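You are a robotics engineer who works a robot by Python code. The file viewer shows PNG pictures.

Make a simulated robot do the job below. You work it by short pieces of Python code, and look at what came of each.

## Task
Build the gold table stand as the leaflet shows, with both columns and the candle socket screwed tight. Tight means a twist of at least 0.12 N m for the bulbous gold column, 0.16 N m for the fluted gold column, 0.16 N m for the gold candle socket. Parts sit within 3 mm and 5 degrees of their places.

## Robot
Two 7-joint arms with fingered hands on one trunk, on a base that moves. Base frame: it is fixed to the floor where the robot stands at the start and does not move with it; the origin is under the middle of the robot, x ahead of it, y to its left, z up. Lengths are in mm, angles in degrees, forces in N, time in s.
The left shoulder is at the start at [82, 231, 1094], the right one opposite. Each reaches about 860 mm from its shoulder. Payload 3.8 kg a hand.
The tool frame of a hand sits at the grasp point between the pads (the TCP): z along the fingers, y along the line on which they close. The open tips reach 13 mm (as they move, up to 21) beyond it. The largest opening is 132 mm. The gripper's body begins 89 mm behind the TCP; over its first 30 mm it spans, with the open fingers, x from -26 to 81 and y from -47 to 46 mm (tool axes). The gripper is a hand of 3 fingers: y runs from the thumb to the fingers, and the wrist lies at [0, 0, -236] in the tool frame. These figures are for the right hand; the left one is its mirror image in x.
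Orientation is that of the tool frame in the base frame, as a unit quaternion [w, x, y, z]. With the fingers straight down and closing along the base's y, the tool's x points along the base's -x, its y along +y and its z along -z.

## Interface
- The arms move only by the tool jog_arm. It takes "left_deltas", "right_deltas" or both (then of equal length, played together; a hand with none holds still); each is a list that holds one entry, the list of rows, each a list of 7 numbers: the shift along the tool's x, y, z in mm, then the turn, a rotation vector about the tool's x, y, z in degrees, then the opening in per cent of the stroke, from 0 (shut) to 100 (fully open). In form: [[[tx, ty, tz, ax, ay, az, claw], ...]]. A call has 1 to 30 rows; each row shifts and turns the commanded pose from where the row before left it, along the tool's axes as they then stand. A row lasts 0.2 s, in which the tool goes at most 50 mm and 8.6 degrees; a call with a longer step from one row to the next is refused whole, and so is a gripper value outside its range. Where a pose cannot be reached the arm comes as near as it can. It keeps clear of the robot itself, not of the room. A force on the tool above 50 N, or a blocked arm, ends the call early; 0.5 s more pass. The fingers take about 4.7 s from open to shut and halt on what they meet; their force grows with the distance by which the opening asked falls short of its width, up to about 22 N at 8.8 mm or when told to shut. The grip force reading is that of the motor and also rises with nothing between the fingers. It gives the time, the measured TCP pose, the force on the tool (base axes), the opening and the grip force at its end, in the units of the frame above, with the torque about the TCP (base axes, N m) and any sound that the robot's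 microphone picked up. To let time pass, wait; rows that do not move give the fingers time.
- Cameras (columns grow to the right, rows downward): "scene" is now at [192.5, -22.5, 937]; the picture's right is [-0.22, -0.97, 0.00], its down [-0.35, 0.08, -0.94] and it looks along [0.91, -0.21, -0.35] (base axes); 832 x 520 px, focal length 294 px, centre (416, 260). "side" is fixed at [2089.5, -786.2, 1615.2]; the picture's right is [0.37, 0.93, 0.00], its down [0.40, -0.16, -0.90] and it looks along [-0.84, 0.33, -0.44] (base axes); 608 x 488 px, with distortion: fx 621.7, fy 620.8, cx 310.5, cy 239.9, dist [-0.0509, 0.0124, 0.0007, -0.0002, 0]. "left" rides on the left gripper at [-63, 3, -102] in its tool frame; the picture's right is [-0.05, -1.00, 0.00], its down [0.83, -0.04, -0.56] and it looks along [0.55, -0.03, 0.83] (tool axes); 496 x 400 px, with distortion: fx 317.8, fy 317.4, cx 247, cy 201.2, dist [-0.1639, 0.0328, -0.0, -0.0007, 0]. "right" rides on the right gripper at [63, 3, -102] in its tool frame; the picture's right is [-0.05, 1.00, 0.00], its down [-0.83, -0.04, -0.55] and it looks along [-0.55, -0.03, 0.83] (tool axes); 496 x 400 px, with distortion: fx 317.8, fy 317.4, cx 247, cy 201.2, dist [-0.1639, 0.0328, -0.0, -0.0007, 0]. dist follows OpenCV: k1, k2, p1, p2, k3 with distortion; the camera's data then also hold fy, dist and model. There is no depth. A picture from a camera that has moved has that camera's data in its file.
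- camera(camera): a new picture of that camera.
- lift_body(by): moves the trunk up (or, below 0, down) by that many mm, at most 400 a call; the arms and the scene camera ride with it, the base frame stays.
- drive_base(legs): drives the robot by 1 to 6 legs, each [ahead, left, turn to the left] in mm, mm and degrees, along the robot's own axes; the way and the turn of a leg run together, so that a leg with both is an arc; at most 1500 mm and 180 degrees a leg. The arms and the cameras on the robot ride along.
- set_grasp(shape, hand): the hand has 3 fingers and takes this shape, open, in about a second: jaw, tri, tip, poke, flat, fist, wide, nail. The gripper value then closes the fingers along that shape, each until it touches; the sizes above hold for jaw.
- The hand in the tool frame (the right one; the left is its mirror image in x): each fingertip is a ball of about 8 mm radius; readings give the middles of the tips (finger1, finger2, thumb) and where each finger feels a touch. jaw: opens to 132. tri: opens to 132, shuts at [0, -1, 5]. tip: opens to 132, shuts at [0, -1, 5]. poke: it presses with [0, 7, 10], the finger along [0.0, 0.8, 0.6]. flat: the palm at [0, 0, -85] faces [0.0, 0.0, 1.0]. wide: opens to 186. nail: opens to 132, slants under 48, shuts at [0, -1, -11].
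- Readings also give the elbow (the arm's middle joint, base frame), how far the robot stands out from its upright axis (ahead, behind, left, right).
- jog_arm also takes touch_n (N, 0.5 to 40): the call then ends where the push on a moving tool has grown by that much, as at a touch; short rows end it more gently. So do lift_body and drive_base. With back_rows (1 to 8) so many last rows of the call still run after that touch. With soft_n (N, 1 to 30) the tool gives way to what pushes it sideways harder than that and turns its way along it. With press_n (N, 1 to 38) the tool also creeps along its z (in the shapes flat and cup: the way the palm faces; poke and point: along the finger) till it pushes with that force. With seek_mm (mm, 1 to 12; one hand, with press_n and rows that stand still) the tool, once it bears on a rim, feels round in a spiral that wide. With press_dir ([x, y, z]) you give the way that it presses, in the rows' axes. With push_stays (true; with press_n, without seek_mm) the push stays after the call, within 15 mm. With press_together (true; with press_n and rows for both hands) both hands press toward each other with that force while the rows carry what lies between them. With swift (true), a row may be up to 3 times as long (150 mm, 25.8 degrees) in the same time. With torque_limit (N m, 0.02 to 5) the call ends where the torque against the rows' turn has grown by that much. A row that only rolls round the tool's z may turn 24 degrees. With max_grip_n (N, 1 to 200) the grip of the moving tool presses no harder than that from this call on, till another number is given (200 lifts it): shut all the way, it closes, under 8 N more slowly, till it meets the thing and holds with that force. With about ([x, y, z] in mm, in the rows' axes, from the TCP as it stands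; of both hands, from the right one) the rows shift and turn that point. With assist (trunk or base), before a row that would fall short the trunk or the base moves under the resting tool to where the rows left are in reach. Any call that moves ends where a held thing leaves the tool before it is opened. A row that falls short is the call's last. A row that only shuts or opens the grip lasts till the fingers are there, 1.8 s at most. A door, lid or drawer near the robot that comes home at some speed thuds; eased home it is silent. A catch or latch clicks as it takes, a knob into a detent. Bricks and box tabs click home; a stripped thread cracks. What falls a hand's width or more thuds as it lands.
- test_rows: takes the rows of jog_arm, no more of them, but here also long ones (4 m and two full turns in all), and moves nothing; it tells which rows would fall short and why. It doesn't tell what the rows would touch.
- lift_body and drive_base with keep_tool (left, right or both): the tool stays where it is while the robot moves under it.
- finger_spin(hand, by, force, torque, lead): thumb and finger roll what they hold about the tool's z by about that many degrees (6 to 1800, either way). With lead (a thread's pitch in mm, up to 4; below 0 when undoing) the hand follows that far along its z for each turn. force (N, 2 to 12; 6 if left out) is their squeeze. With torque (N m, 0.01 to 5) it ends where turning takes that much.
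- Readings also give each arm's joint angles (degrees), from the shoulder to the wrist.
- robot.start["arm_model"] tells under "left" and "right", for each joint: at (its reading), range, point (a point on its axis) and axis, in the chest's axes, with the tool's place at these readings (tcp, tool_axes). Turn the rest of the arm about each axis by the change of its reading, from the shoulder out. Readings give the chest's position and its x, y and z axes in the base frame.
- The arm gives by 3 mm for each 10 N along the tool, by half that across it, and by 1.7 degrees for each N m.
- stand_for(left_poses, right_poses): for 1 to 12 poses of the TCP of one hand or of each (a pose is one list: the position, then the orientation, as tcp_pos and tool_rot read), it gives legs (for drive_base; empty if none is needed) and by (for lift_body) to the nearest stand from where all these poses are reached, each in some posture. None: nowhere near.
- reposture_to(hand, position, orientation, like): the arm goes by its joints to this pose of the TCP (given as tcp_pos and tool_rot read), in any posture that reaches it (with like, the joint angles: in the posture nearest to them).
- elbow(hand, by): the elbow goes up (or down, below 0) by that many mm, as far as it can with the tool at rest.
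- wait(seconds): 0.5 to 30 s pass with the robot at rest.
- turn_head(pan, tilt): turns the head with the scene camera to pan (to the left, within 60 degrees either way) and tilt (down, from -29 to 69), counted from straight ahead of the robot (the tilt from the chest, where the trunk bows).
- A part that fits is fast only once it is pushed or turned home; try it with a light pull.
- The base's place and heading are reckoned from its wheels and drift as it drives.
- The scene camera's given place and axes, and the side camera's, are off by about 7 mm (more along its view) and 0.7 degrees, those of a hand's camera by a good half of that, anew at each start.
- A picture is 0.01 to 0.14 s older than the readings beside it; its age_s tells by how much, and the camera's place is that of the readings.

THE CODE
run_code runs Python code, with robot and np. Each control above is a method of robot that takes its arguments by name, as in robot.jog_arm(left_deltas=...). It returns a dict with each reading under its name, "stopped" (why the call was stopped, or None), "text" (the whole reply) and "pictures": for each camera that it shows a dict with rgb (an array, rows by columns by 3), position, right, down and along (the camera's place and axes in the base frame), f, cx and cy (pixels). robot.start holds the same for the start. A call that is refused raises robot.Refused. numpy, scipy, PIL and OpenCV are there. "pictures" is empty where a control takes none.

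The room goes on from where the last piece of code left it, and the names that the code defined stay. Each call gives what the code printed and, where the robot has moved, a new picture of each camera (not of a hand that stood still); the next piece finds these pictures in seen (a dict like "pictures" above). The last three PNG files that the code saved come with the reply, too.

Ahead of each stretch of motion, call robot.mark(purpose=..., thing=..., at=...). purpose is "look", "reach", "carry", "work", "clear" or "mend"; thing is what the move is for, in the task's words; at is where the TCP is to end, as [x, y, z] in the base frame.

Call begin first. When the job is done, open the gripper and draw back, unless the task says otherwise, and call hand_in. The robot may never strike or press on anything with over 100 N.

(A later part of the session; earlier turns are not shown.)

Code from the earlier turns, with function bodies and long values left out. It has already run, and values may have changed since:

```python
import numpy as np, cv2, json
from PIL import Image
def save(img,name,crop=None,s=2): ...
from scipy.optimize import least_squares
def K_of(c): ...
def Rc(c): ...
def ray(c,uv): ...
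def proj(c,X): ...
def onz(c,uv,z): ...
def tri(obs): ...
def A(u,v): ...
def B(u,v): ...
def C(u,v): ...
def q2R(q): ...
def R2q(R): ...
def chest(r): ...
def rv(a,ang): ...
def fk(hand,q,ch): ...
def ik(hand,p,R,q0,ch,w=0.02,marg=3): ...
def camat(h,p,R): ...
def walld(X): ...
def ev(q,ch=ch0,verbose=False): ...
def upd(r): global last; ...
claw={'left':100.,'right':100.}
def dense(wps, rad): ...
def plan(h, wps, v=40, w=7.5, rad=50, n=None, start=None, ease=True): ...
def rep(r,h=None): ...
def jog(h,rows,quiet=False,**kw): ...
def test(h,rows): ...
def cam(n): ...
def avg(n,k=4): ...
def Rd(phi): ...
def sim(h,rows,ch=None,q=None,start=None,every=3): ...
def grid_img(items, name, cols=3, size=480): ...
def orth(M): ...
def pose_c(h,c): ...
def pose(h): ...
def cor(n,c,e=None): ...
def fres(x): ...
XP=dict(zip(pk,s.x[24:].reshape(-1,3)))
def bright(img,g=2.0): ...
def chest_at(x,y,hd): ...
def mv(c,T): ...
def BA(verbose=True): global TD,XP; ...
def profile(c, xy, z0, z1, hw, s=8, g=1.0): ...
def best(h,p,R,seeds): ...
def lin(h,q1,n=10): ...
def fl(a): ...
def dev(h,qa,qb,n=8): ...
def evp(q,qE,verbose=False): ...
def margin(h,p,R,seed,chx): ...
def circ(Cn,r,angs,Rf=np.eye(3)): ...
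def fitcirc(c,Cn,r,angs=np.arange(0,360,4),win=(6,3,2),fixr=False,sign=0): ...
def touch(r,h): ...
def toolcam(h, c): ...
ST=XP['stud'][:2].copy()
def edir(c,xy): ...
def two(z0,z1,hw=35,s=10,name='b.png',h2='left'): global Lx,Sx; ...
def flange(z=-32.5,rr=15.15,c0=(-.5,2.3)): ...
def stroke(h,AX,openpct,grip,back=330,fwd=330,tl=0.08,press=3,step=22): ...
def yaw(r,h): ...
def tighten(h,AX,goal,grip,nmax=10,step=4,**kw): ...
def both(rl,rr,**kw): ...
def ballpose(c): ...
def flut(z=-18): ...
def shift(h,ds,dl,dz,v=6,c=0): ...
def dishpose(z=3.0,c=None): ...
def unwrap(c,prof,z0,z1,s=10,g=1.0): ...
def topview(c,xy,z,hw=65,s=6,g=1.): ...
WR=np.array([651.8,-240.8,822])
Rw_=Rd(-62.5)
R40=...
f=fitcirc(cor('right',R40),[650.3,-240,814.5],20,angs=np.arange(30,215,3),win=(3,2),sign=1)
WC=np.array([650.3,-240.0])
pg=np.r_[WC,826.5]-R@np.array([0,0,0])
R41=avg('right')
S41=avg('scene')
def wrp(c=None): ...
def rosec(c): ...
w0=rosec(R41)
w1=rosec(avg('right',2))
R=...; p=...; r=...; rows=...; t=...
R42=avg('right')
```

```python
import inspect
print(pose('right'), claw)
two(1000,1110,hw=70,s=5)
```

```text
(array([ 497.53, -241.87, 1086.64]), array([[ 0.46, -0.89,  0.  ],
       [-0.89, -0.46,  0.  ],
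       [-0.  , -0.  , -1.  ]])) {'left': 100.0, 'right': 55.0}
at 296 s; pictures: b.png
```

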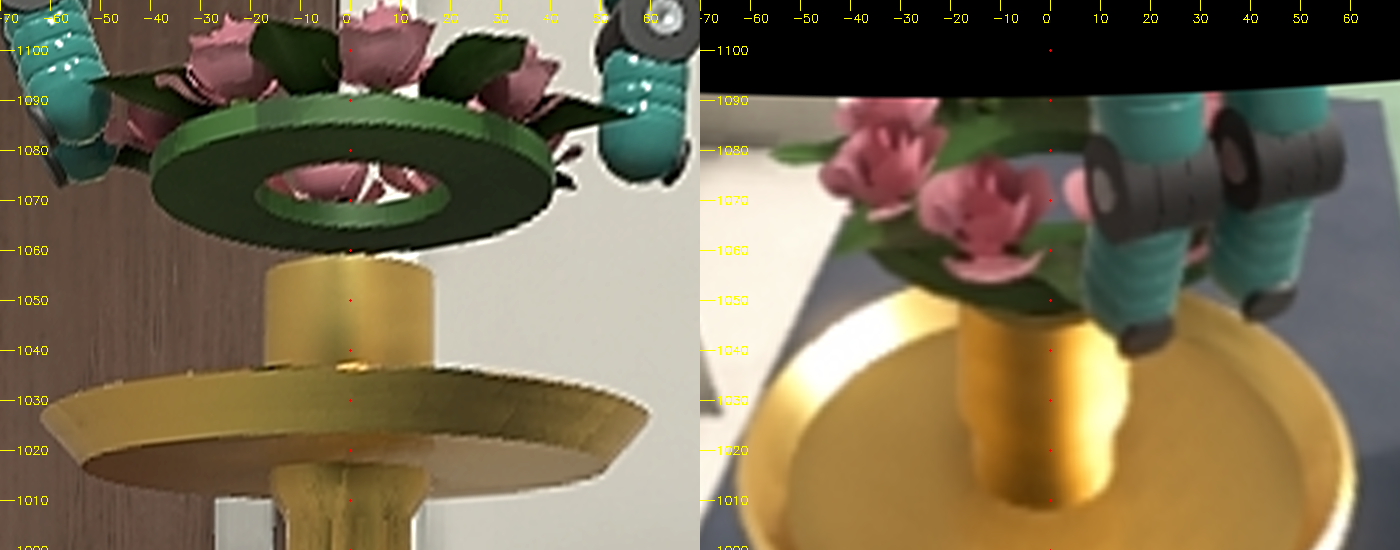

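```python
p,R=pose('right')
e=edir(cor('scene',Sx),ST); print(e)
tgt=p+np.array([-0.6*e[0],-0.6*e[1],-41])
robot.mark(purpose='carry',thing='flower wreath',at=[float(tgt[0]),float(tgt[1]),1041.])
rows=plan('right',[(np.r_[tgt[:2],p[2]-12],None,55),(tgt,None,55)],v=5,rad=4)
r=jog('right',rows,touch_n=2)
two(1000,1110,hw=70,s=5)
```

```text
[0.93 0.36]
t 297.9 stopped: None
  right tcp [496.3, -241.2, 1044.9] F [0.4, -0.4, -0.2] M [0.01, -0.01, -0.01] w 94.6 g 2.9 
   q [153.3, 19.5, -92.8, 66.1, -50.7, 88.8, 127.0] elbow [754.1, -394.4, 1270.1]
at 298 s; pictures: scene, right, side, b.png
```

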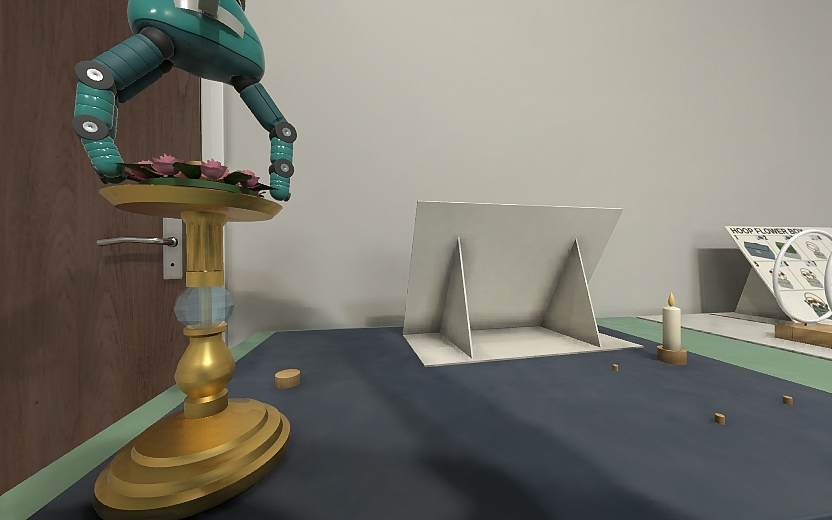

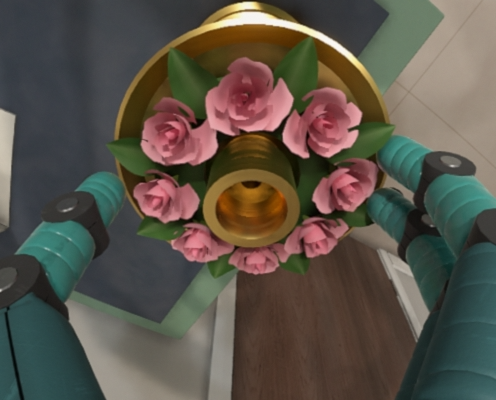

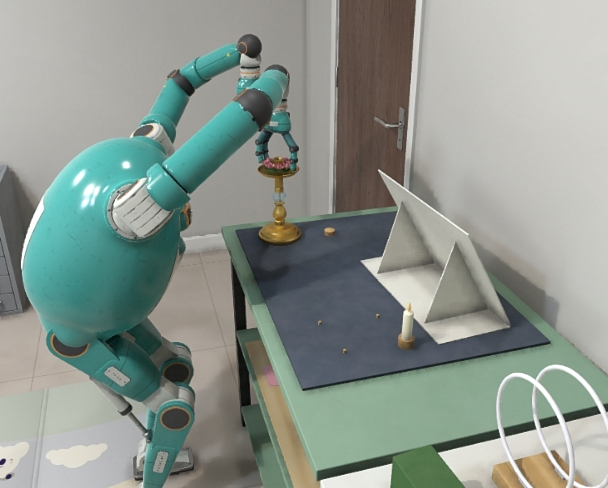

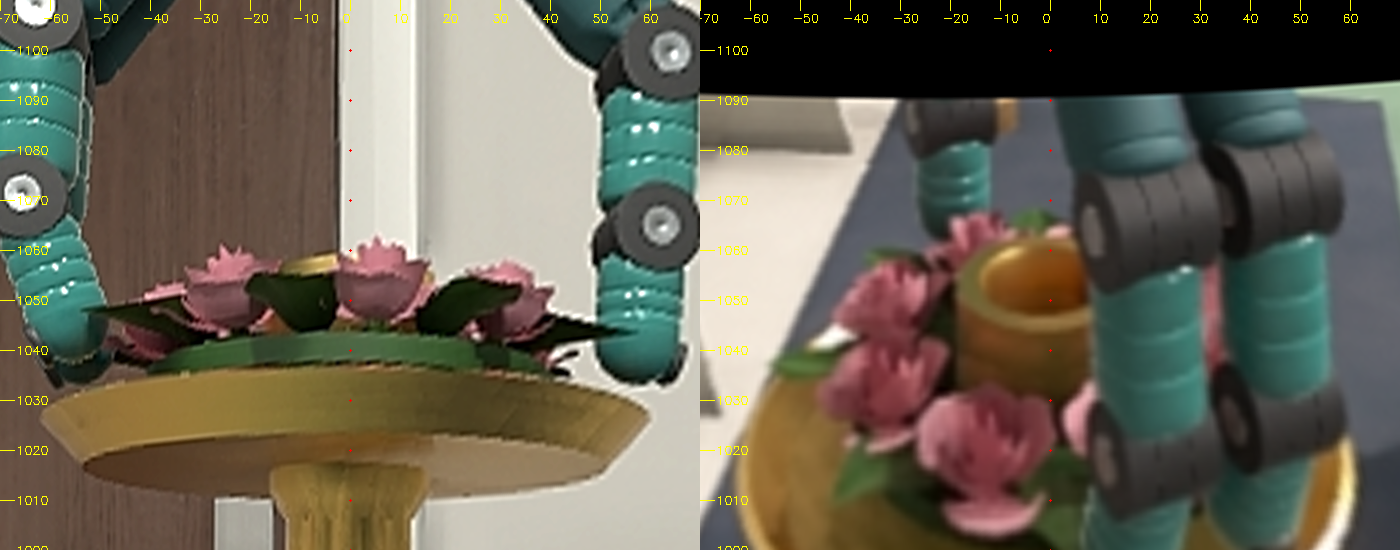

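```python
r=jog('right',[[0,0,1.0,0,0,0,55]]*11,touch_n=1.5)
touch(r,'right')
two(1000,1080,hw=70,s=5)
```

```text
t 300.6 stopped: stopped in row 11 (right hand): the force on the tool changed by as much as was asked; the commanded pose now lies on the row's line, as far along as the tool got
  right tcp [496.5, -243.8, 1036.0] F [-0.9, 0.6, -0.1] M [-0.04, 0.06, -0.04] w 94.6 g 3.2 
   q [152.7, 19.6, -93.1, 67.2, -51.1, 87.6, 127.6] elbow [759.0, -392.1, 1268.0]
{'right_gripper_width': 94.6, 'right_grip_force': 3.2, 'right_shape': 'jaw', 'right_fingertips': [[11.9, 55.1, 4.7], [-11.3, 55.8, 5.3], [0.1, -58.6, 4.1]], 'right_touch': [[9.3, 49.9, 4.8], [-7.7, 53.9, 8.5], [-2.0, -51.0, 3.1]], "right joints allow a turn about the tool's z of": [60.0, -310.0]} {'stopped in row 11 (right hand)': "the force on the tool changed by as much as was asked; the commanded pose now lies on the row's line, as far along as the tool got"}
at 301 s; pictures: scene, right, side, b.png
```

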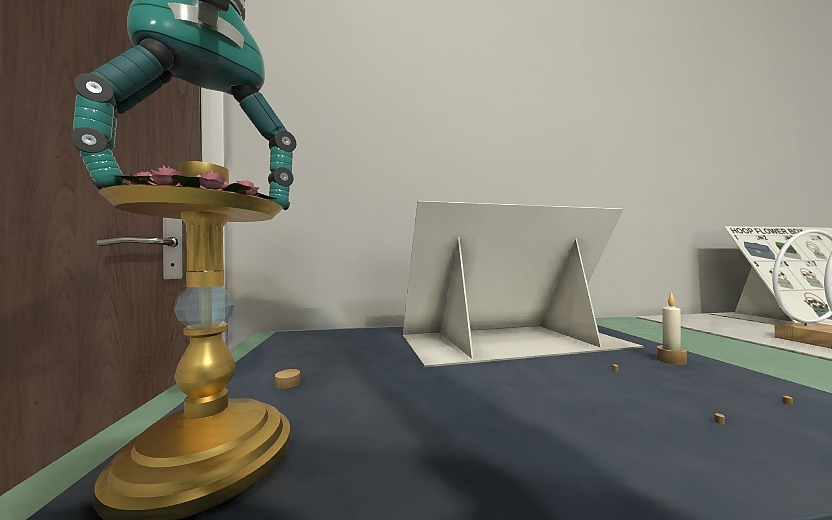

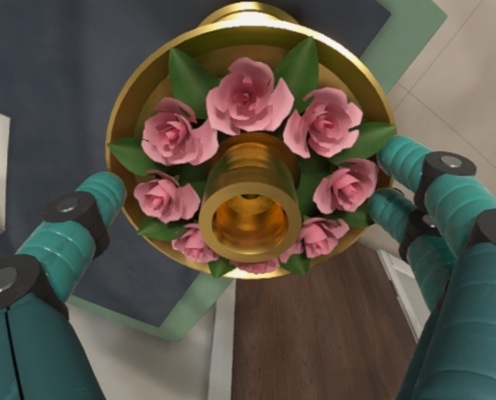

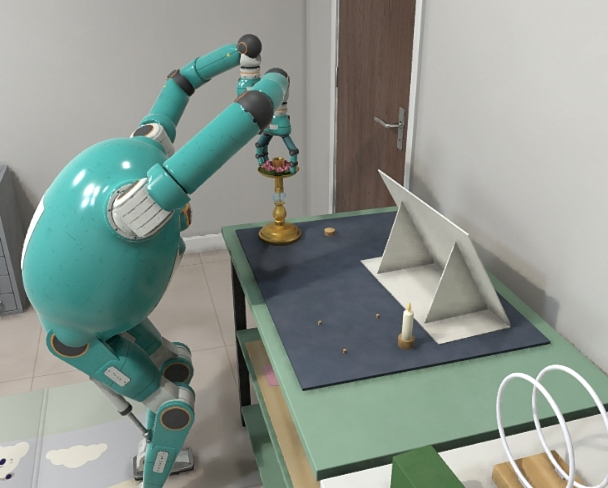

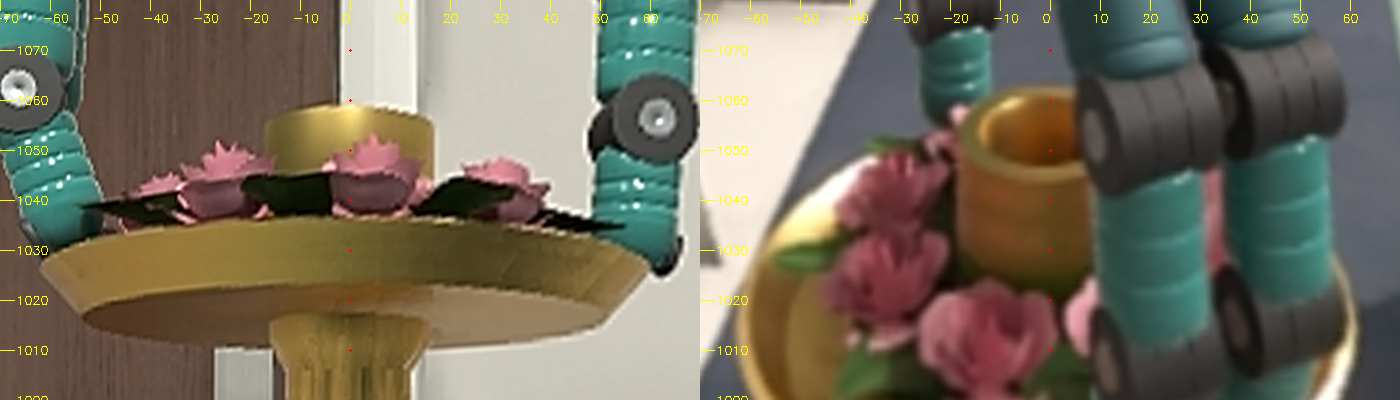

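```python
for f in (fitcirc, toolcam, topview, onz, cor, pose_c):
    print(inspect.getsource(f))
Rx=avg('right'); tc=toolcam('right',Rx)
save(Rx['rgb'],'a.png',(90,0,410,300),4)
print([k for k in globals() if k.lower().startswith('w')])
```

```text
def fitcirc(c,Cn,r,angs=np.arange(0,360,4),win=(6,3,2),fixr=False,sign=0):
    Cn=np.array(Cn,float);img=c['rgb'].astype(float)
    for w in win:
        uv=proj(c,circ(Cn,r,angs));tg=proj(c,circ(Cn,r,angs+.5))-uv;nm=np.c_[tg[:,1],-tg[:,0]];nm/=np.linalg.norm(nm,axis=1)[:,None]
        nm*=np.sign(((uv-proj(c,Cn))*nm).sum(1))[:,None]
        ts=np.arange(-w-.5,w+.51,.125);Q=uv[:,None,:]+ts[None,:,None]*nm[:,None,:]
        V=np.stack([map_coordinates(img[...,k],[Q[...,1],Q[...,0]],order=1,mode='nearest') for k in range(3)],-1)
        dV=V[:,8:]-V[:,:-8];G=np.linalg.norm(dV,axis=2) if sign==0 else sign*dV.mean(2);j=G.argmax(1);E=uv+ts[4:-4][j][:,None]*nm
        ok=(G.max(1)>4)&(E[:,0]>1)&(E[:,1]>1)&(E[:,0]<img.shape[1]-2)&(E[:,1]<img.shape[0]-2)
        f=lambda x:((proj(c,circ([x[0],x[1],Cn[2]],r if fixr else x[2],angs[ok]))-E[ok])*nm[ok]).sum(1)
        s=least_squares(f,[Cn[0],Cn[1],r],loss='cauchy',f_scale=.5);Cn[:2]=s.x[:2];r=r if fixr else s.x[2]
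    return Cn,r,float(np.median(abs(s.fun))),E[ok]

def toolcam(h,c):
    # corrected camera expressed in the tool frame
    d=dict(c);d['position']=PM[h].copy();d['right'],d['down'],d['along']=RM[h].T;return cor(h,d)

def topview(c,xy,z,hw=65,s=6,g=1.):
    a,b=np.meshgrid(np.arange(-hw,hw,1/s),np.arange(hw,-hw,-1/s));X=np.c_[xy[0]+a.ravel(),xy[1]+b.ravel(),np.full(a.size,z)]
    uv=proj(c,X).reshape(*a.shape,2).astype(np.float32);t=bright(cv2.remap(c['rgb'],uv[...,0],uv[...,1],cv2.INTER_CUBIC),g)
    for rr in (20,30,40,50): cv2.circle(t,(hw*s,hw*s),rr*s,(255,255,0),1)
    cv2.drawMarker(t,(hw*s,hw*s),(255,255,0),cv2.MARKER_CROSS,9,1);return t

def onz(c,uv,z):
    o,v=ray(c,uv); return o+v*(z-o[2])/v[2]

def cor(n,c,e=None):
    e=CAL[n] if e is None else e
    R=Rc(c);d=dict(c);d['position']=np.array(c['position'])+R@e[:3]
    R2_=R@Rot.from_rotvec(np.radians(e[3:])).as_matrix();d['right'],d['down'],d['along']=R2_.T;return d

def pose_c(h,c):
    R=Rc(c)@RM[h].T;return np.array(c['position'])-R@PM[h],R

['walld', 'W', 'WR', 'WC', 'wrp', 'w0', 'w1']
at 301 s; pictures: a.png
```

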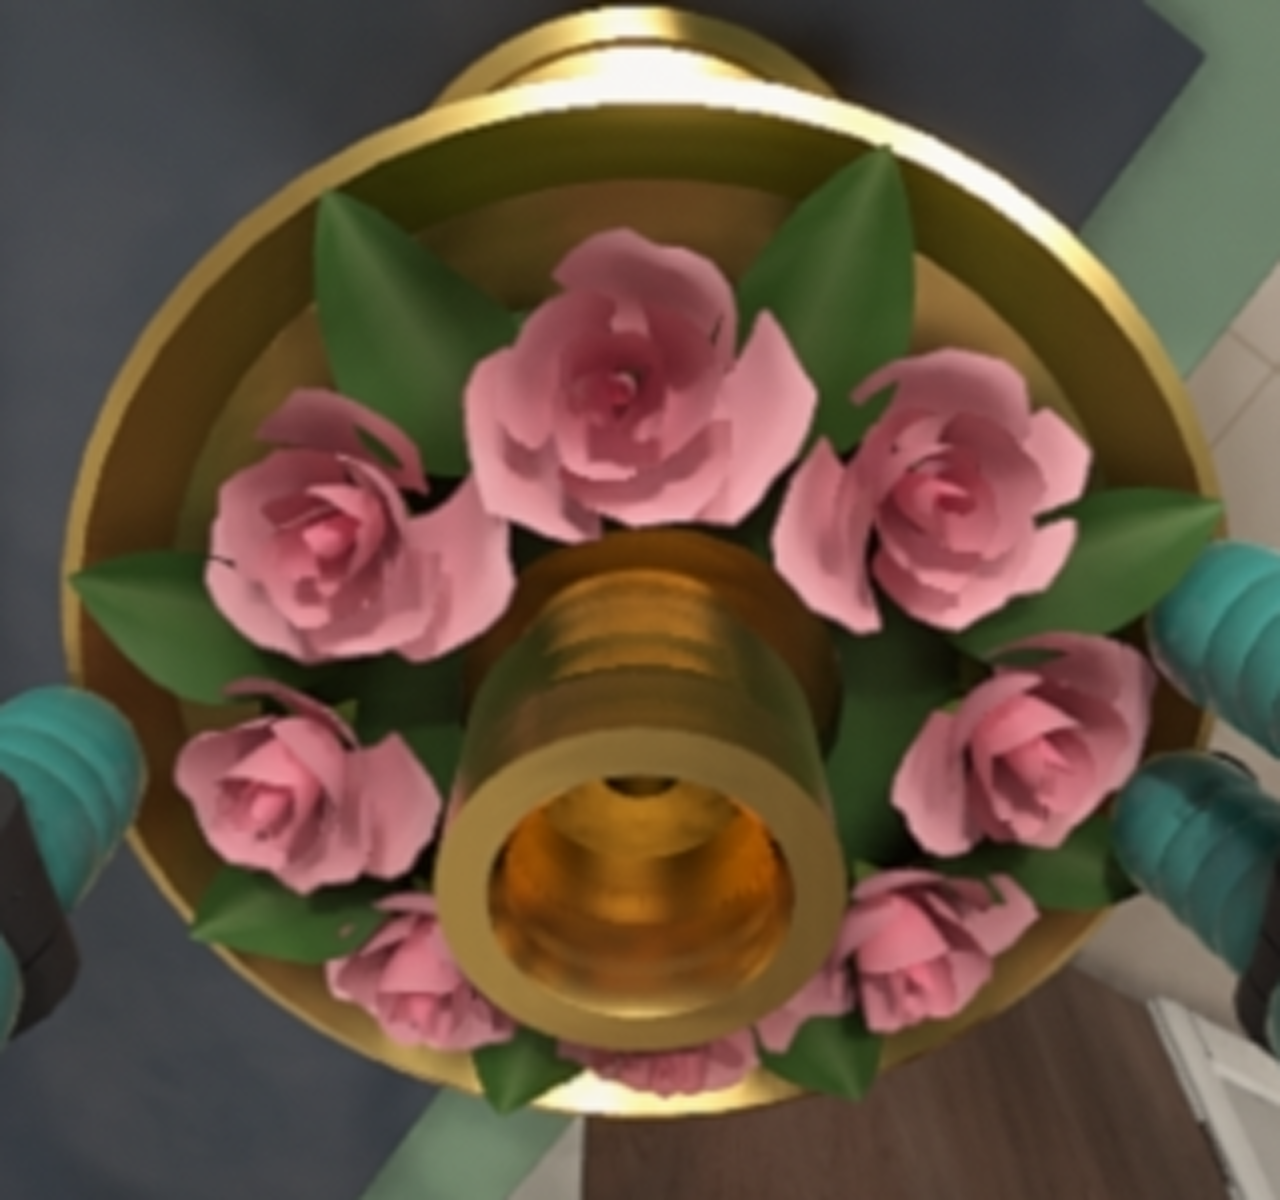

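```python
tips=np.array([(328,190),(887,145),(1222,505),(862,1098),(503,1113),(191,938),(70,578)],float)
tips=(tips+.5)/4-.5+np.array([90,0])
def circfit(P):
    A=np.c_[2*P[:,:2],np.ones(len(P))];b=(P[:,:2]**2).sum(1);x=np.linalg.lstsq(A,b,rcond=None)[0];r=np.sqrt(x[2]+x[0]**2+x[1]**2);return x[:2],r,np.std(np.linalg.norm(P[:,:2]-x[:2],axis=1))
for zt in (-2,0,2,4,6):
    P=np.array([onz(tc,t,zt) for t in tips]);print(zt,circfit(P))
for zt in (7,9,11):
    o=fitcirc(tc,[0,0,zt],60,angs=np.r_[-75:76:3,170:190:3]);print('dish',o[:3])
for zt in (-20,-18,-16):
    c0=onz(tc,np.array([640,890])/4+[90,0],zt)
    o=fitcirc(tc,c0,17,win=(4,2,2));print('sock',o[:3])
```

```text
-2 (array([3.56, 1.55]), np.float64(52.99324551720964), np.float64(0.2182663207822853))
0 (array([2.35, 1.52]), np.float64(54.06952641721264), np.float64(0.2226992606764018))
2 (array([1.13, 1.49]), np.float64(55.14580731721564), np.float64(0.22713220057051375))
4 (array([-0.08,  1.46]), np.float64(56.222088217218655), np.float64(0.2315651404646298))
6 (array([-1.29,  1.44]), np.float64(57.29836911722167), np.float64(0.23599808035874398))
dish (array([0.69, 1.1 , 7.  ]), np.float64(57.34565709555168), 0.16190194620762882)
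dish (array([-0.48,  1.05,  9.  ]), np.float64(58.425504310000335), 0.15718601889953188)
dish (array([-1.65,  1.03, 11.  ]), np.float64(59.49231091588964), 0.18646898010570484)
sock (array([ -1.23,   0.28, -20.  ]), np.float64(16.705635104963562), 0.23070171364018832)
sock (array([ -2.84,   0.22, -18.  ]), np.float64(17.115418321803162), 0.234815192187859)
sock (array([ -4.44,   0.15, -16.  ]), np.float64(17.53225813827845), 0.188039948915265)
at 301 s; pictures: none, as the robot has not moved
```

```python
print(WR,WC)
cs=cor('scene',Sx);cl=cor('left',Lx);cr=cor('right',Rx)
print(cs['position'],cl['position'],cr['position'],pose_c('right',Rx)[0],pose('right')[0])
save(Lx['rgb'],'a.png',(130,0,370,180),5)
save(Sx['rgb'],'b.png',(90,140,310,230),6)
for z in (1032,1035,1038):
    P=np.array([onz(cr,t,z) for t in tips]);print(z,circfit(P));print(np.round((proj(cs,P)-[90,140]+.5)*6).tolist());print(np.round((proj(cl,P)-[130,0]+.5)*5).tolist())
```

```text
[ 651.8 -240.8  822. ] [ 650.3 -240. ]
[ 604.87 -524.51  977.25] [ 227.09 -255.33 1204.01] [ 522.34 -299.11 1137.37] [ 495.98 -241.5  1036.93] [ 495.98 -241.5  1036.93]
1032 (array([ 494.41, -241.56]), np.float64(56.73656699351765), np.float64(0.22858558414543262))
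[[952.0, 284.0], [505.0, 219.0], [112.0, 223.0], [435.0, 360.0], [777.0, 395.0], [1032.0, 393.0], [1122.0, 354.0]]
[[321.0, 1796.0], [209.0, 1688.0], [266.0, 1557.0], [726.0, 1552.0], [803.0, 1681.0], [712.0, 1792.0], [519.0, 1835.0]]
1035 (array([ 495.21, -243.2 ]), np.float64(55.12129080309451), np.float64(0.22207780845313088))
[[946.0, 259.0], [511.0, 191.0], [129.0, 196.0], [441.0, 338.0], [776.0, 373.0], [1026.0, 372.0], [1114.0, 331.0]]
[[317.0, 1808.0], [206.0, 1703.0], [262.0, 1578.0], [711.0, 1573.0], [787.0, 1697.0], [699.0, 1804.0], [511.0, 1846.0]]
1038 (array([ 496.  , -244.84]), np.float64(53.50601461267853), np.float64(0.2155700327608405))
[[940.0, 233.0], [518.0, 164.0], [147.0, 169.0], [447.0, 314.0], [774.0, 352.0], [1020.0, 350.0], [1105.0, 308.0]]
[[312.0, 1820.0], [203.0, 1719.0], [257.0, 1598.0], [695.0, 1594.0], [770.0, 1713.0], [686.0, 1816.0], [502.0, 1857.0]]
at 301 s; pictures: a.png, b.png
```

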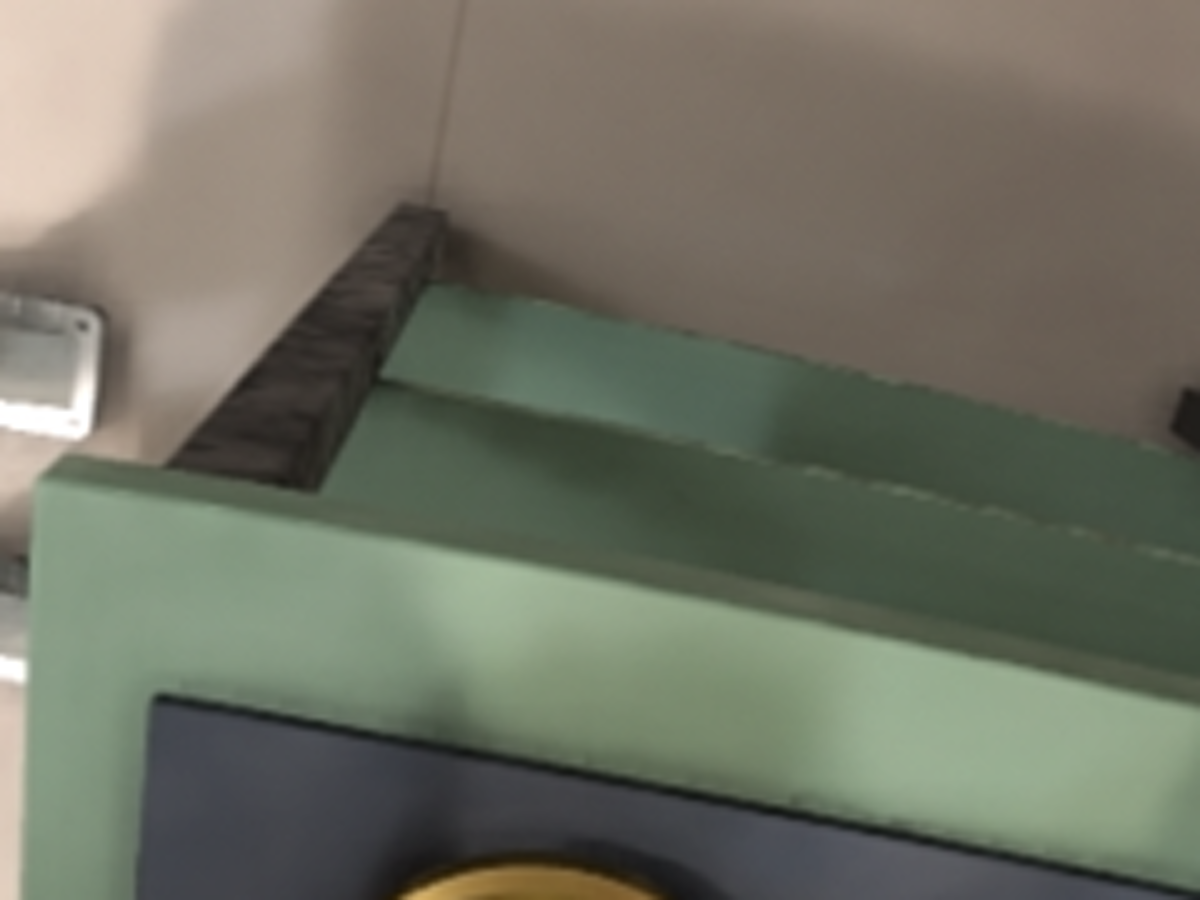

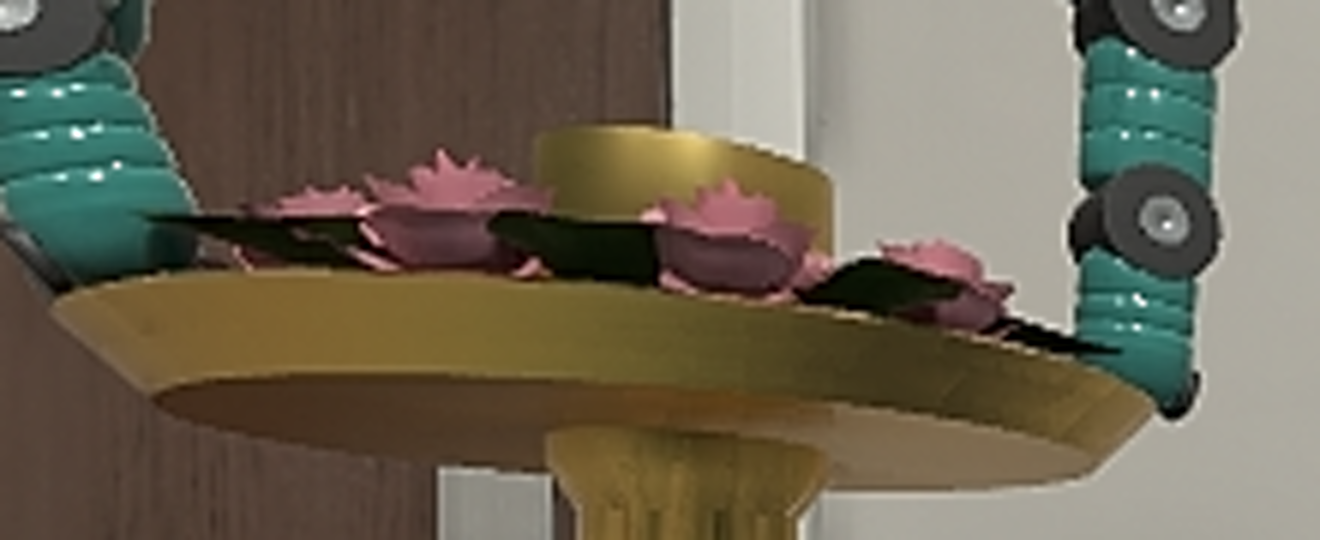

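```python
save(Lx['rgb'],'a.png',(155,280,315,400),8)
Image.fromarray(np.hstack([topview(cl,ST,1034,hw=70,s=5),topview(cl,ST,1027,hw=70,s=5)])).save('b.png')
for z in (1025,1026,1027,1028):
    print(z,fitcirc(cl,[ST[0],ST[1],z],60,angs=np.r_[50:190:3,255:300:3],win=(3,2,2))[:3],fitcirc(cr,[ST[0],ST[1],z],60,angs=np.r_[-75:76:3,170:190:3]-62.5)[:3])
for z in (1053,1054,1055,1056):
    print(z,fitcirc(cl,[ST[0],ST[1],z],17,angs=np.r_[-20:200:5],win=(3,2,2))[:3],fitcirc(cr,[ST[0]-1,ST[1]+1,z],17,win=(4,2,2))[:3])
```

```text
1025 (array([ 497.56, -241.35, 1025.  ]), np.float64(59.19291114727079), 0.24923314714304207) (array([ 495.72, -241.28, 1025.  ]), np.float64(58.05626332149162), 0.7655408535304308)
1026 (array([ 496.05, -241.44, 1026.  ]), np.float64(58.87866735158497), 0.26699465049750737) (array([ 497.73, -239.78, 1026.  ]), np.float64(60.11642497137954), 1.0717982585677595)
1027 (array([ 494.54, -241.53, 1027.  ]), np.float64(58.55347350315203), 0.26904371089719736) (array([ 497.91, -240.29, 1027.  ]), np.float64(59.5580790990969), 0.7889709795248985)
1028 (array([ 492.99, -241.53, 1028.  ]), np.float64(58.14145518902899), 0.2578451762922368) (array([ 498.17, -240.87, 1028.  ]), np.float64(59.02687140910669), 1.1096870573715973)
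1053 (array([ 499.15, -239.95, 1053.  ]), np.float64(13.150201279964731), 0.23772788373131232) (array([ 496.73, -239.7 , 1053.  ]), np.float64(15.984973584457041), 1.2950237346423061)
1054 (array([ 497.32, -240.  , 1054.  ]), np.float64(13.013275664517986), 0.24797306991730184) (array([ 494.68, -239.13, 1054.  ]), np.float64(17.934178968403835), 0.6805504408580793)
1055 (array([ 495.52, -240.11, 1055.  ]), np.float64(12.945394817901809), 0.23275451415207998) (array([ 494.46, -239.11, 1055.  ]), np.float64(17.12253220407532), 0.24146304224256193)
1056 (array([ 493.67, -240.2 , 1056.  ]), np.float64(12.833872309658949), 0.28179933660474765) (array([ 494.82, -239.84, 1056.  ]), np.float64(16.915102471396576), 0.265355507571278)
at 301 s; pictures: a.png, b.png
```

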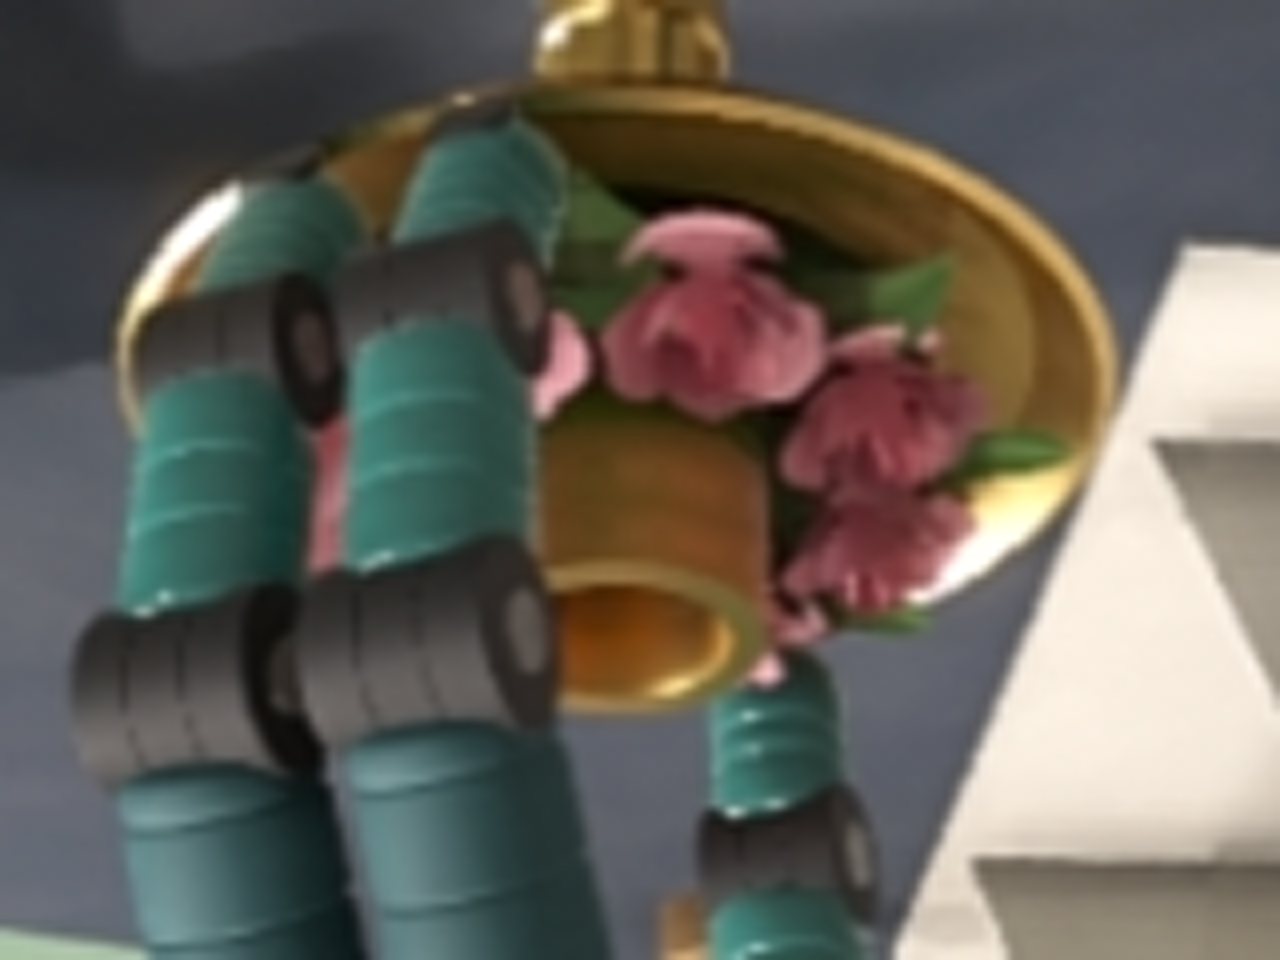

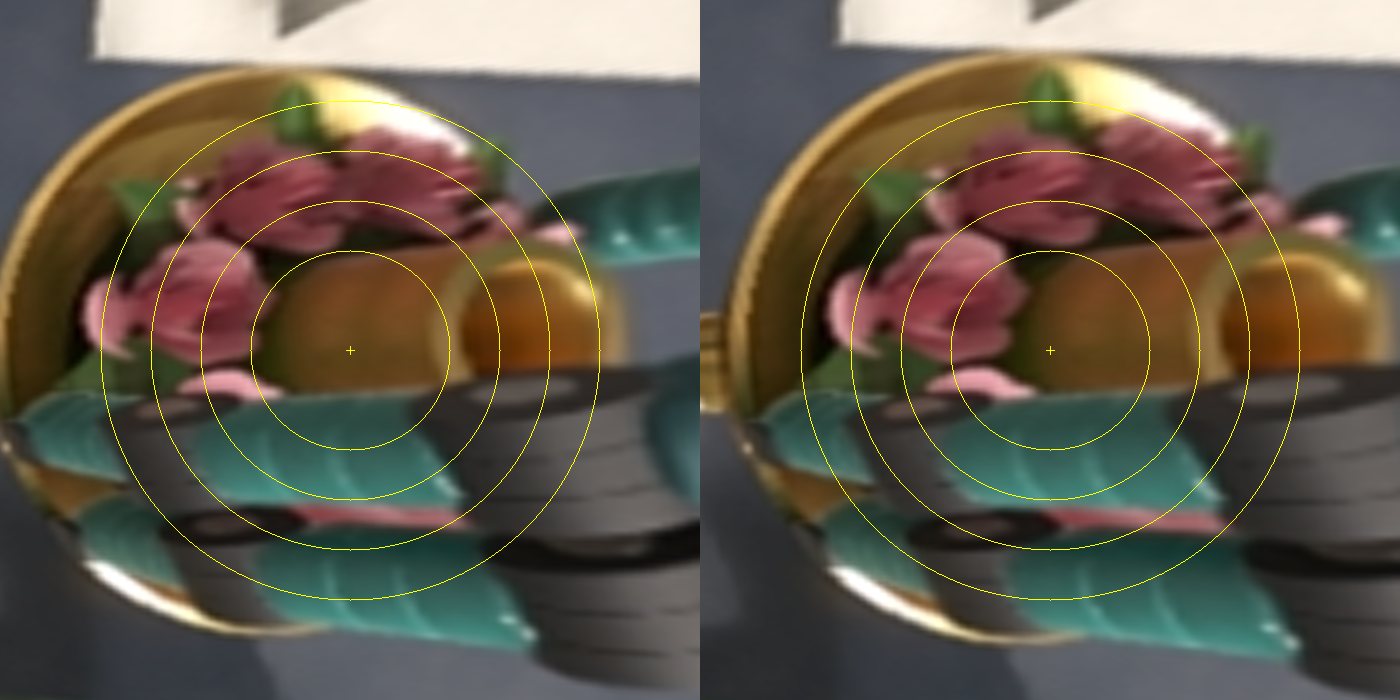

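```python
oL={3:(952,256),4:(1070,452),5:(930,625)};oS={0:(965,288),2:(135,217),6:(1125,351)}
oL={k:(np.array(v)+.5)/8-.5+[155,280] for k,v in oL.items()};oS={k:(np.array(v)+.5)/6-.5+[90,140] for k,v in oS.items()}
P=np.array([onz(cr,t,1033) for t in tips]);c_,r_,_=circfit(P);an=np.arctan2(P[:,1]-c_[1],P[:,0]-c_[0]);print(np.degrees(an))
def T(x): return np.c_[x[0]+x[3]*np.cos(an+x[4]),x[1]+x[3]*np.sin(an+x[4]),np.full(7,x[2])]
def f(x):
    t=T(x);return np.r_[np.concatenate([proj(cl,t[k:k+1])[0]-v for k,v in oL.items()]+[proj(cs,t[k:k+1])[0]-v for k,v in oS.items()]),x[4]*50]
s=least_squares(f,[496,-242,1033,55,0]);print(s.x,s.fun)
# in the tool frame with that radius
for zt in np.arange(0,4.1,.5):
    o=circfit(np.array([onz(tc,t,zt) for t in tips]))
    if abs(o[1]-s.x[3])<.3: print(zt,o)
for z in (1025,1026,1027):
    print(z,fitcirc(cs,[ST[0],ST[1],z],60,angs=np.r_[-150:20:4],win=(3,2,2))[:3])
```

```text
[ -38.24  -83.5  -129.16  141.89   96.54   51.84    6.88]
[ 495.83 -242.09 1032.18   56.06    0.01] [-0.73 -0.23  0.72  0.29 -0.    0.48 -0.38 -0.82  0.04  0.86  0.18  0.24
  0.41]
3.5 (array([0.23, 1.47]), np.float64(55.95301799221791), np.float64(0.23045690549110454))
4.0 (array([-0.08,  1.46]), np.float64(56.222088217218655), np.float64(0.2315651404646298))
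1025 (array([ 496.55, -242.41, 1025.  ]), np.float64(59.49171623681277), 0.30177375047384963)
1026 (array([ 493.89, -235.75, 1026.  ]), np.float64(60.964773260520474), 0.3162884461141189)
1027 (array([ 491.52, -229.59, 1027.  ]), np.float64(62.28789770759587), 0.34141528284021755)
at 301 s; pictures: none, as the robot has not moved
```

```python
Dx=avg('side');cd=cor('side',Dx)
CA=np.array([1122.,-170.])
Image.fromarray(np.hstack([profile(cs,CA,790,940,40,s=6,g=1.1),profile(cd,CA,790,940,40,s=6)])).save('b.png')
print(edir(cs,CA),edir(cd,CA),XP['flame'])
p,R=pose('right')
rows=plan('right',[((p[0],p[1]+1.5,1110),None,80),((1000,-215,1050),Rd(-85),50),((1122,-171,1010),Rd(-90),45),((1122,-171,955),Rd(-90),45)],v=42,rad=35)
print(len(rows));print(robot.test_rows(right_deltas=[rows])['text'])
```

```text
[ 0.57 -0.82] [0.53 0.85] [1121.65 -169.68  922.48]
19
every row is in reach
right fingertips at the last pose, as now bent (base frame): [[1066.0, -183.0, 950.0], [1066.0, -159.0, 950.0], [1180.0, -171.0, 951.0]]
at 301 s; pictures: scene, side, b.png
```

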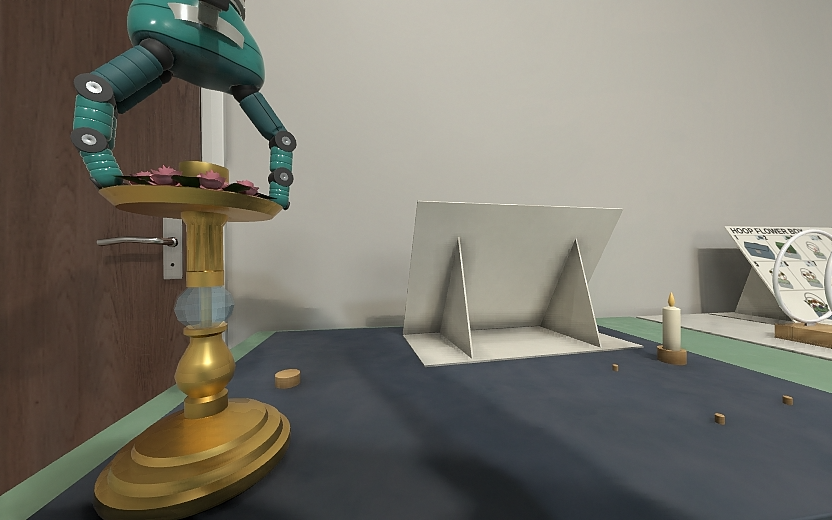

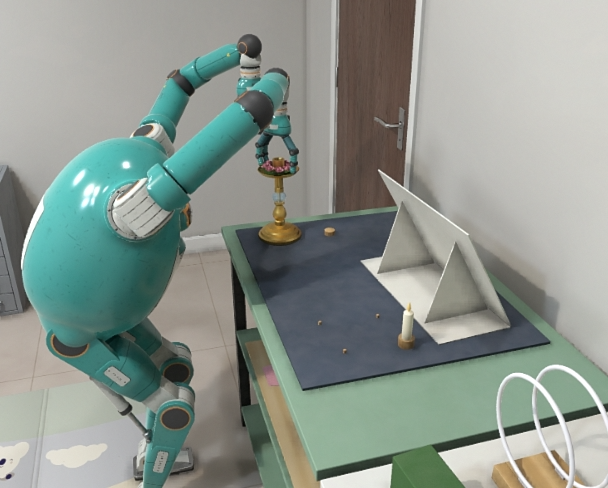

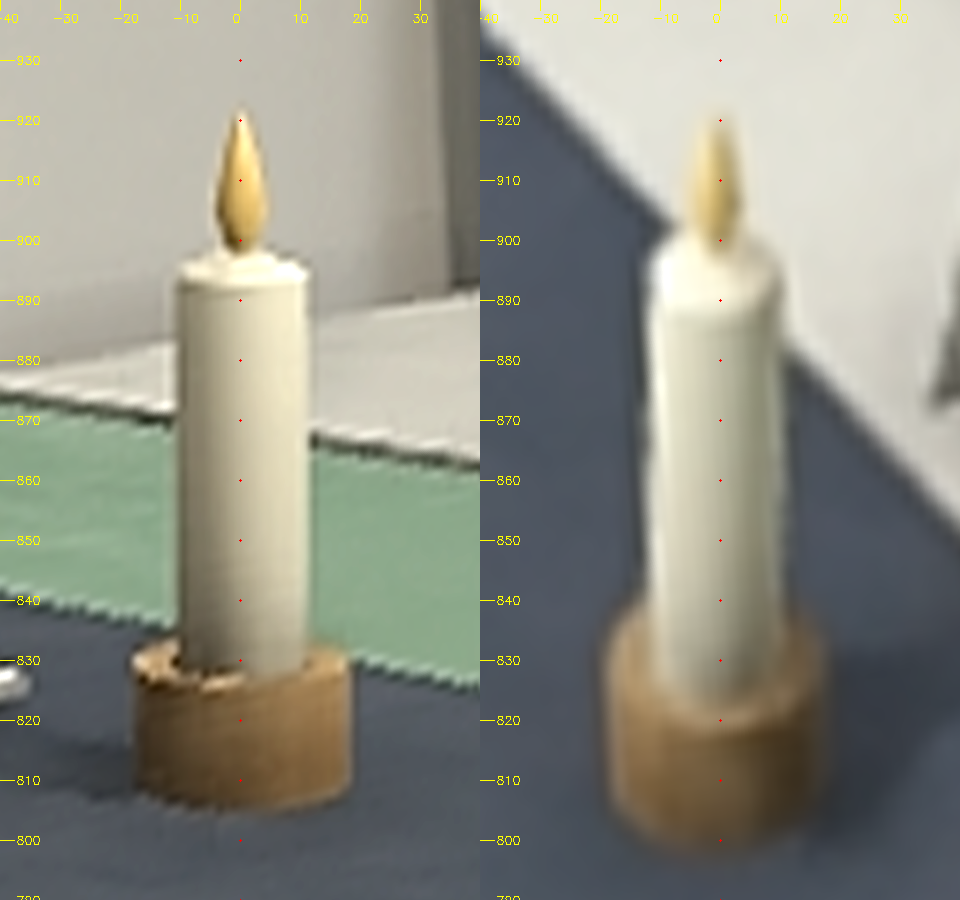

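```python
r=jog('right',[[-1.6,-0.5,0,0,0,0,55]])
robot.mark(purpose='clear',thing='flower wreath',at=[496.,-240.,1100.])
r=jog('right',[[0,0,0,0,0,0,82]])
touch(r,'right')
Rx=avg('right');save(Rx['rgb'],'a.png',(90,0,410,300),4)
two(1000,1080,hw=70,s=5)
```

```text
t 301.1 stopped: None
  right tcp [496.0, -241.2, 1037.4] F [-0.6, -0.2, 0.3] M [-0.03, 0.05, 0.01] w 94.6 g 2.7 
   q [152.7, 19.5, -93.1, 66.8, -51.1, 87.8, 127.3] elbow [755.5, -391.0, 1270.8]
t 302.2 stopped: None
  right tcp [496.2, -241.0, 1037.3] F [-0.1, 0.1, 0.1] M [0.03, 0.02, 0.02] w 106.1 g 0.0 
   q [152.7, 19.5, -93.1, 66.8, -51.1, 87.8, 127.3] elbow [755.5, -391.0, 1270.8]
{'right_mean force': [-0.34, -0.15, 0.13], 'right_gripper_width': 106.1, 'right_grip_force': 0.0, 'right_shape': 'jaw', 'right_fingertips': [[11.9, 62.6, 5.1], [-12.6, 61.7, 5.8], [0.1, -64.1, 4.0]], "right joints allow a turn about the tool's z of": [60.0, -300.0]} {}
at 302 s; pictures: scene, right, side, a.png, b.png
```

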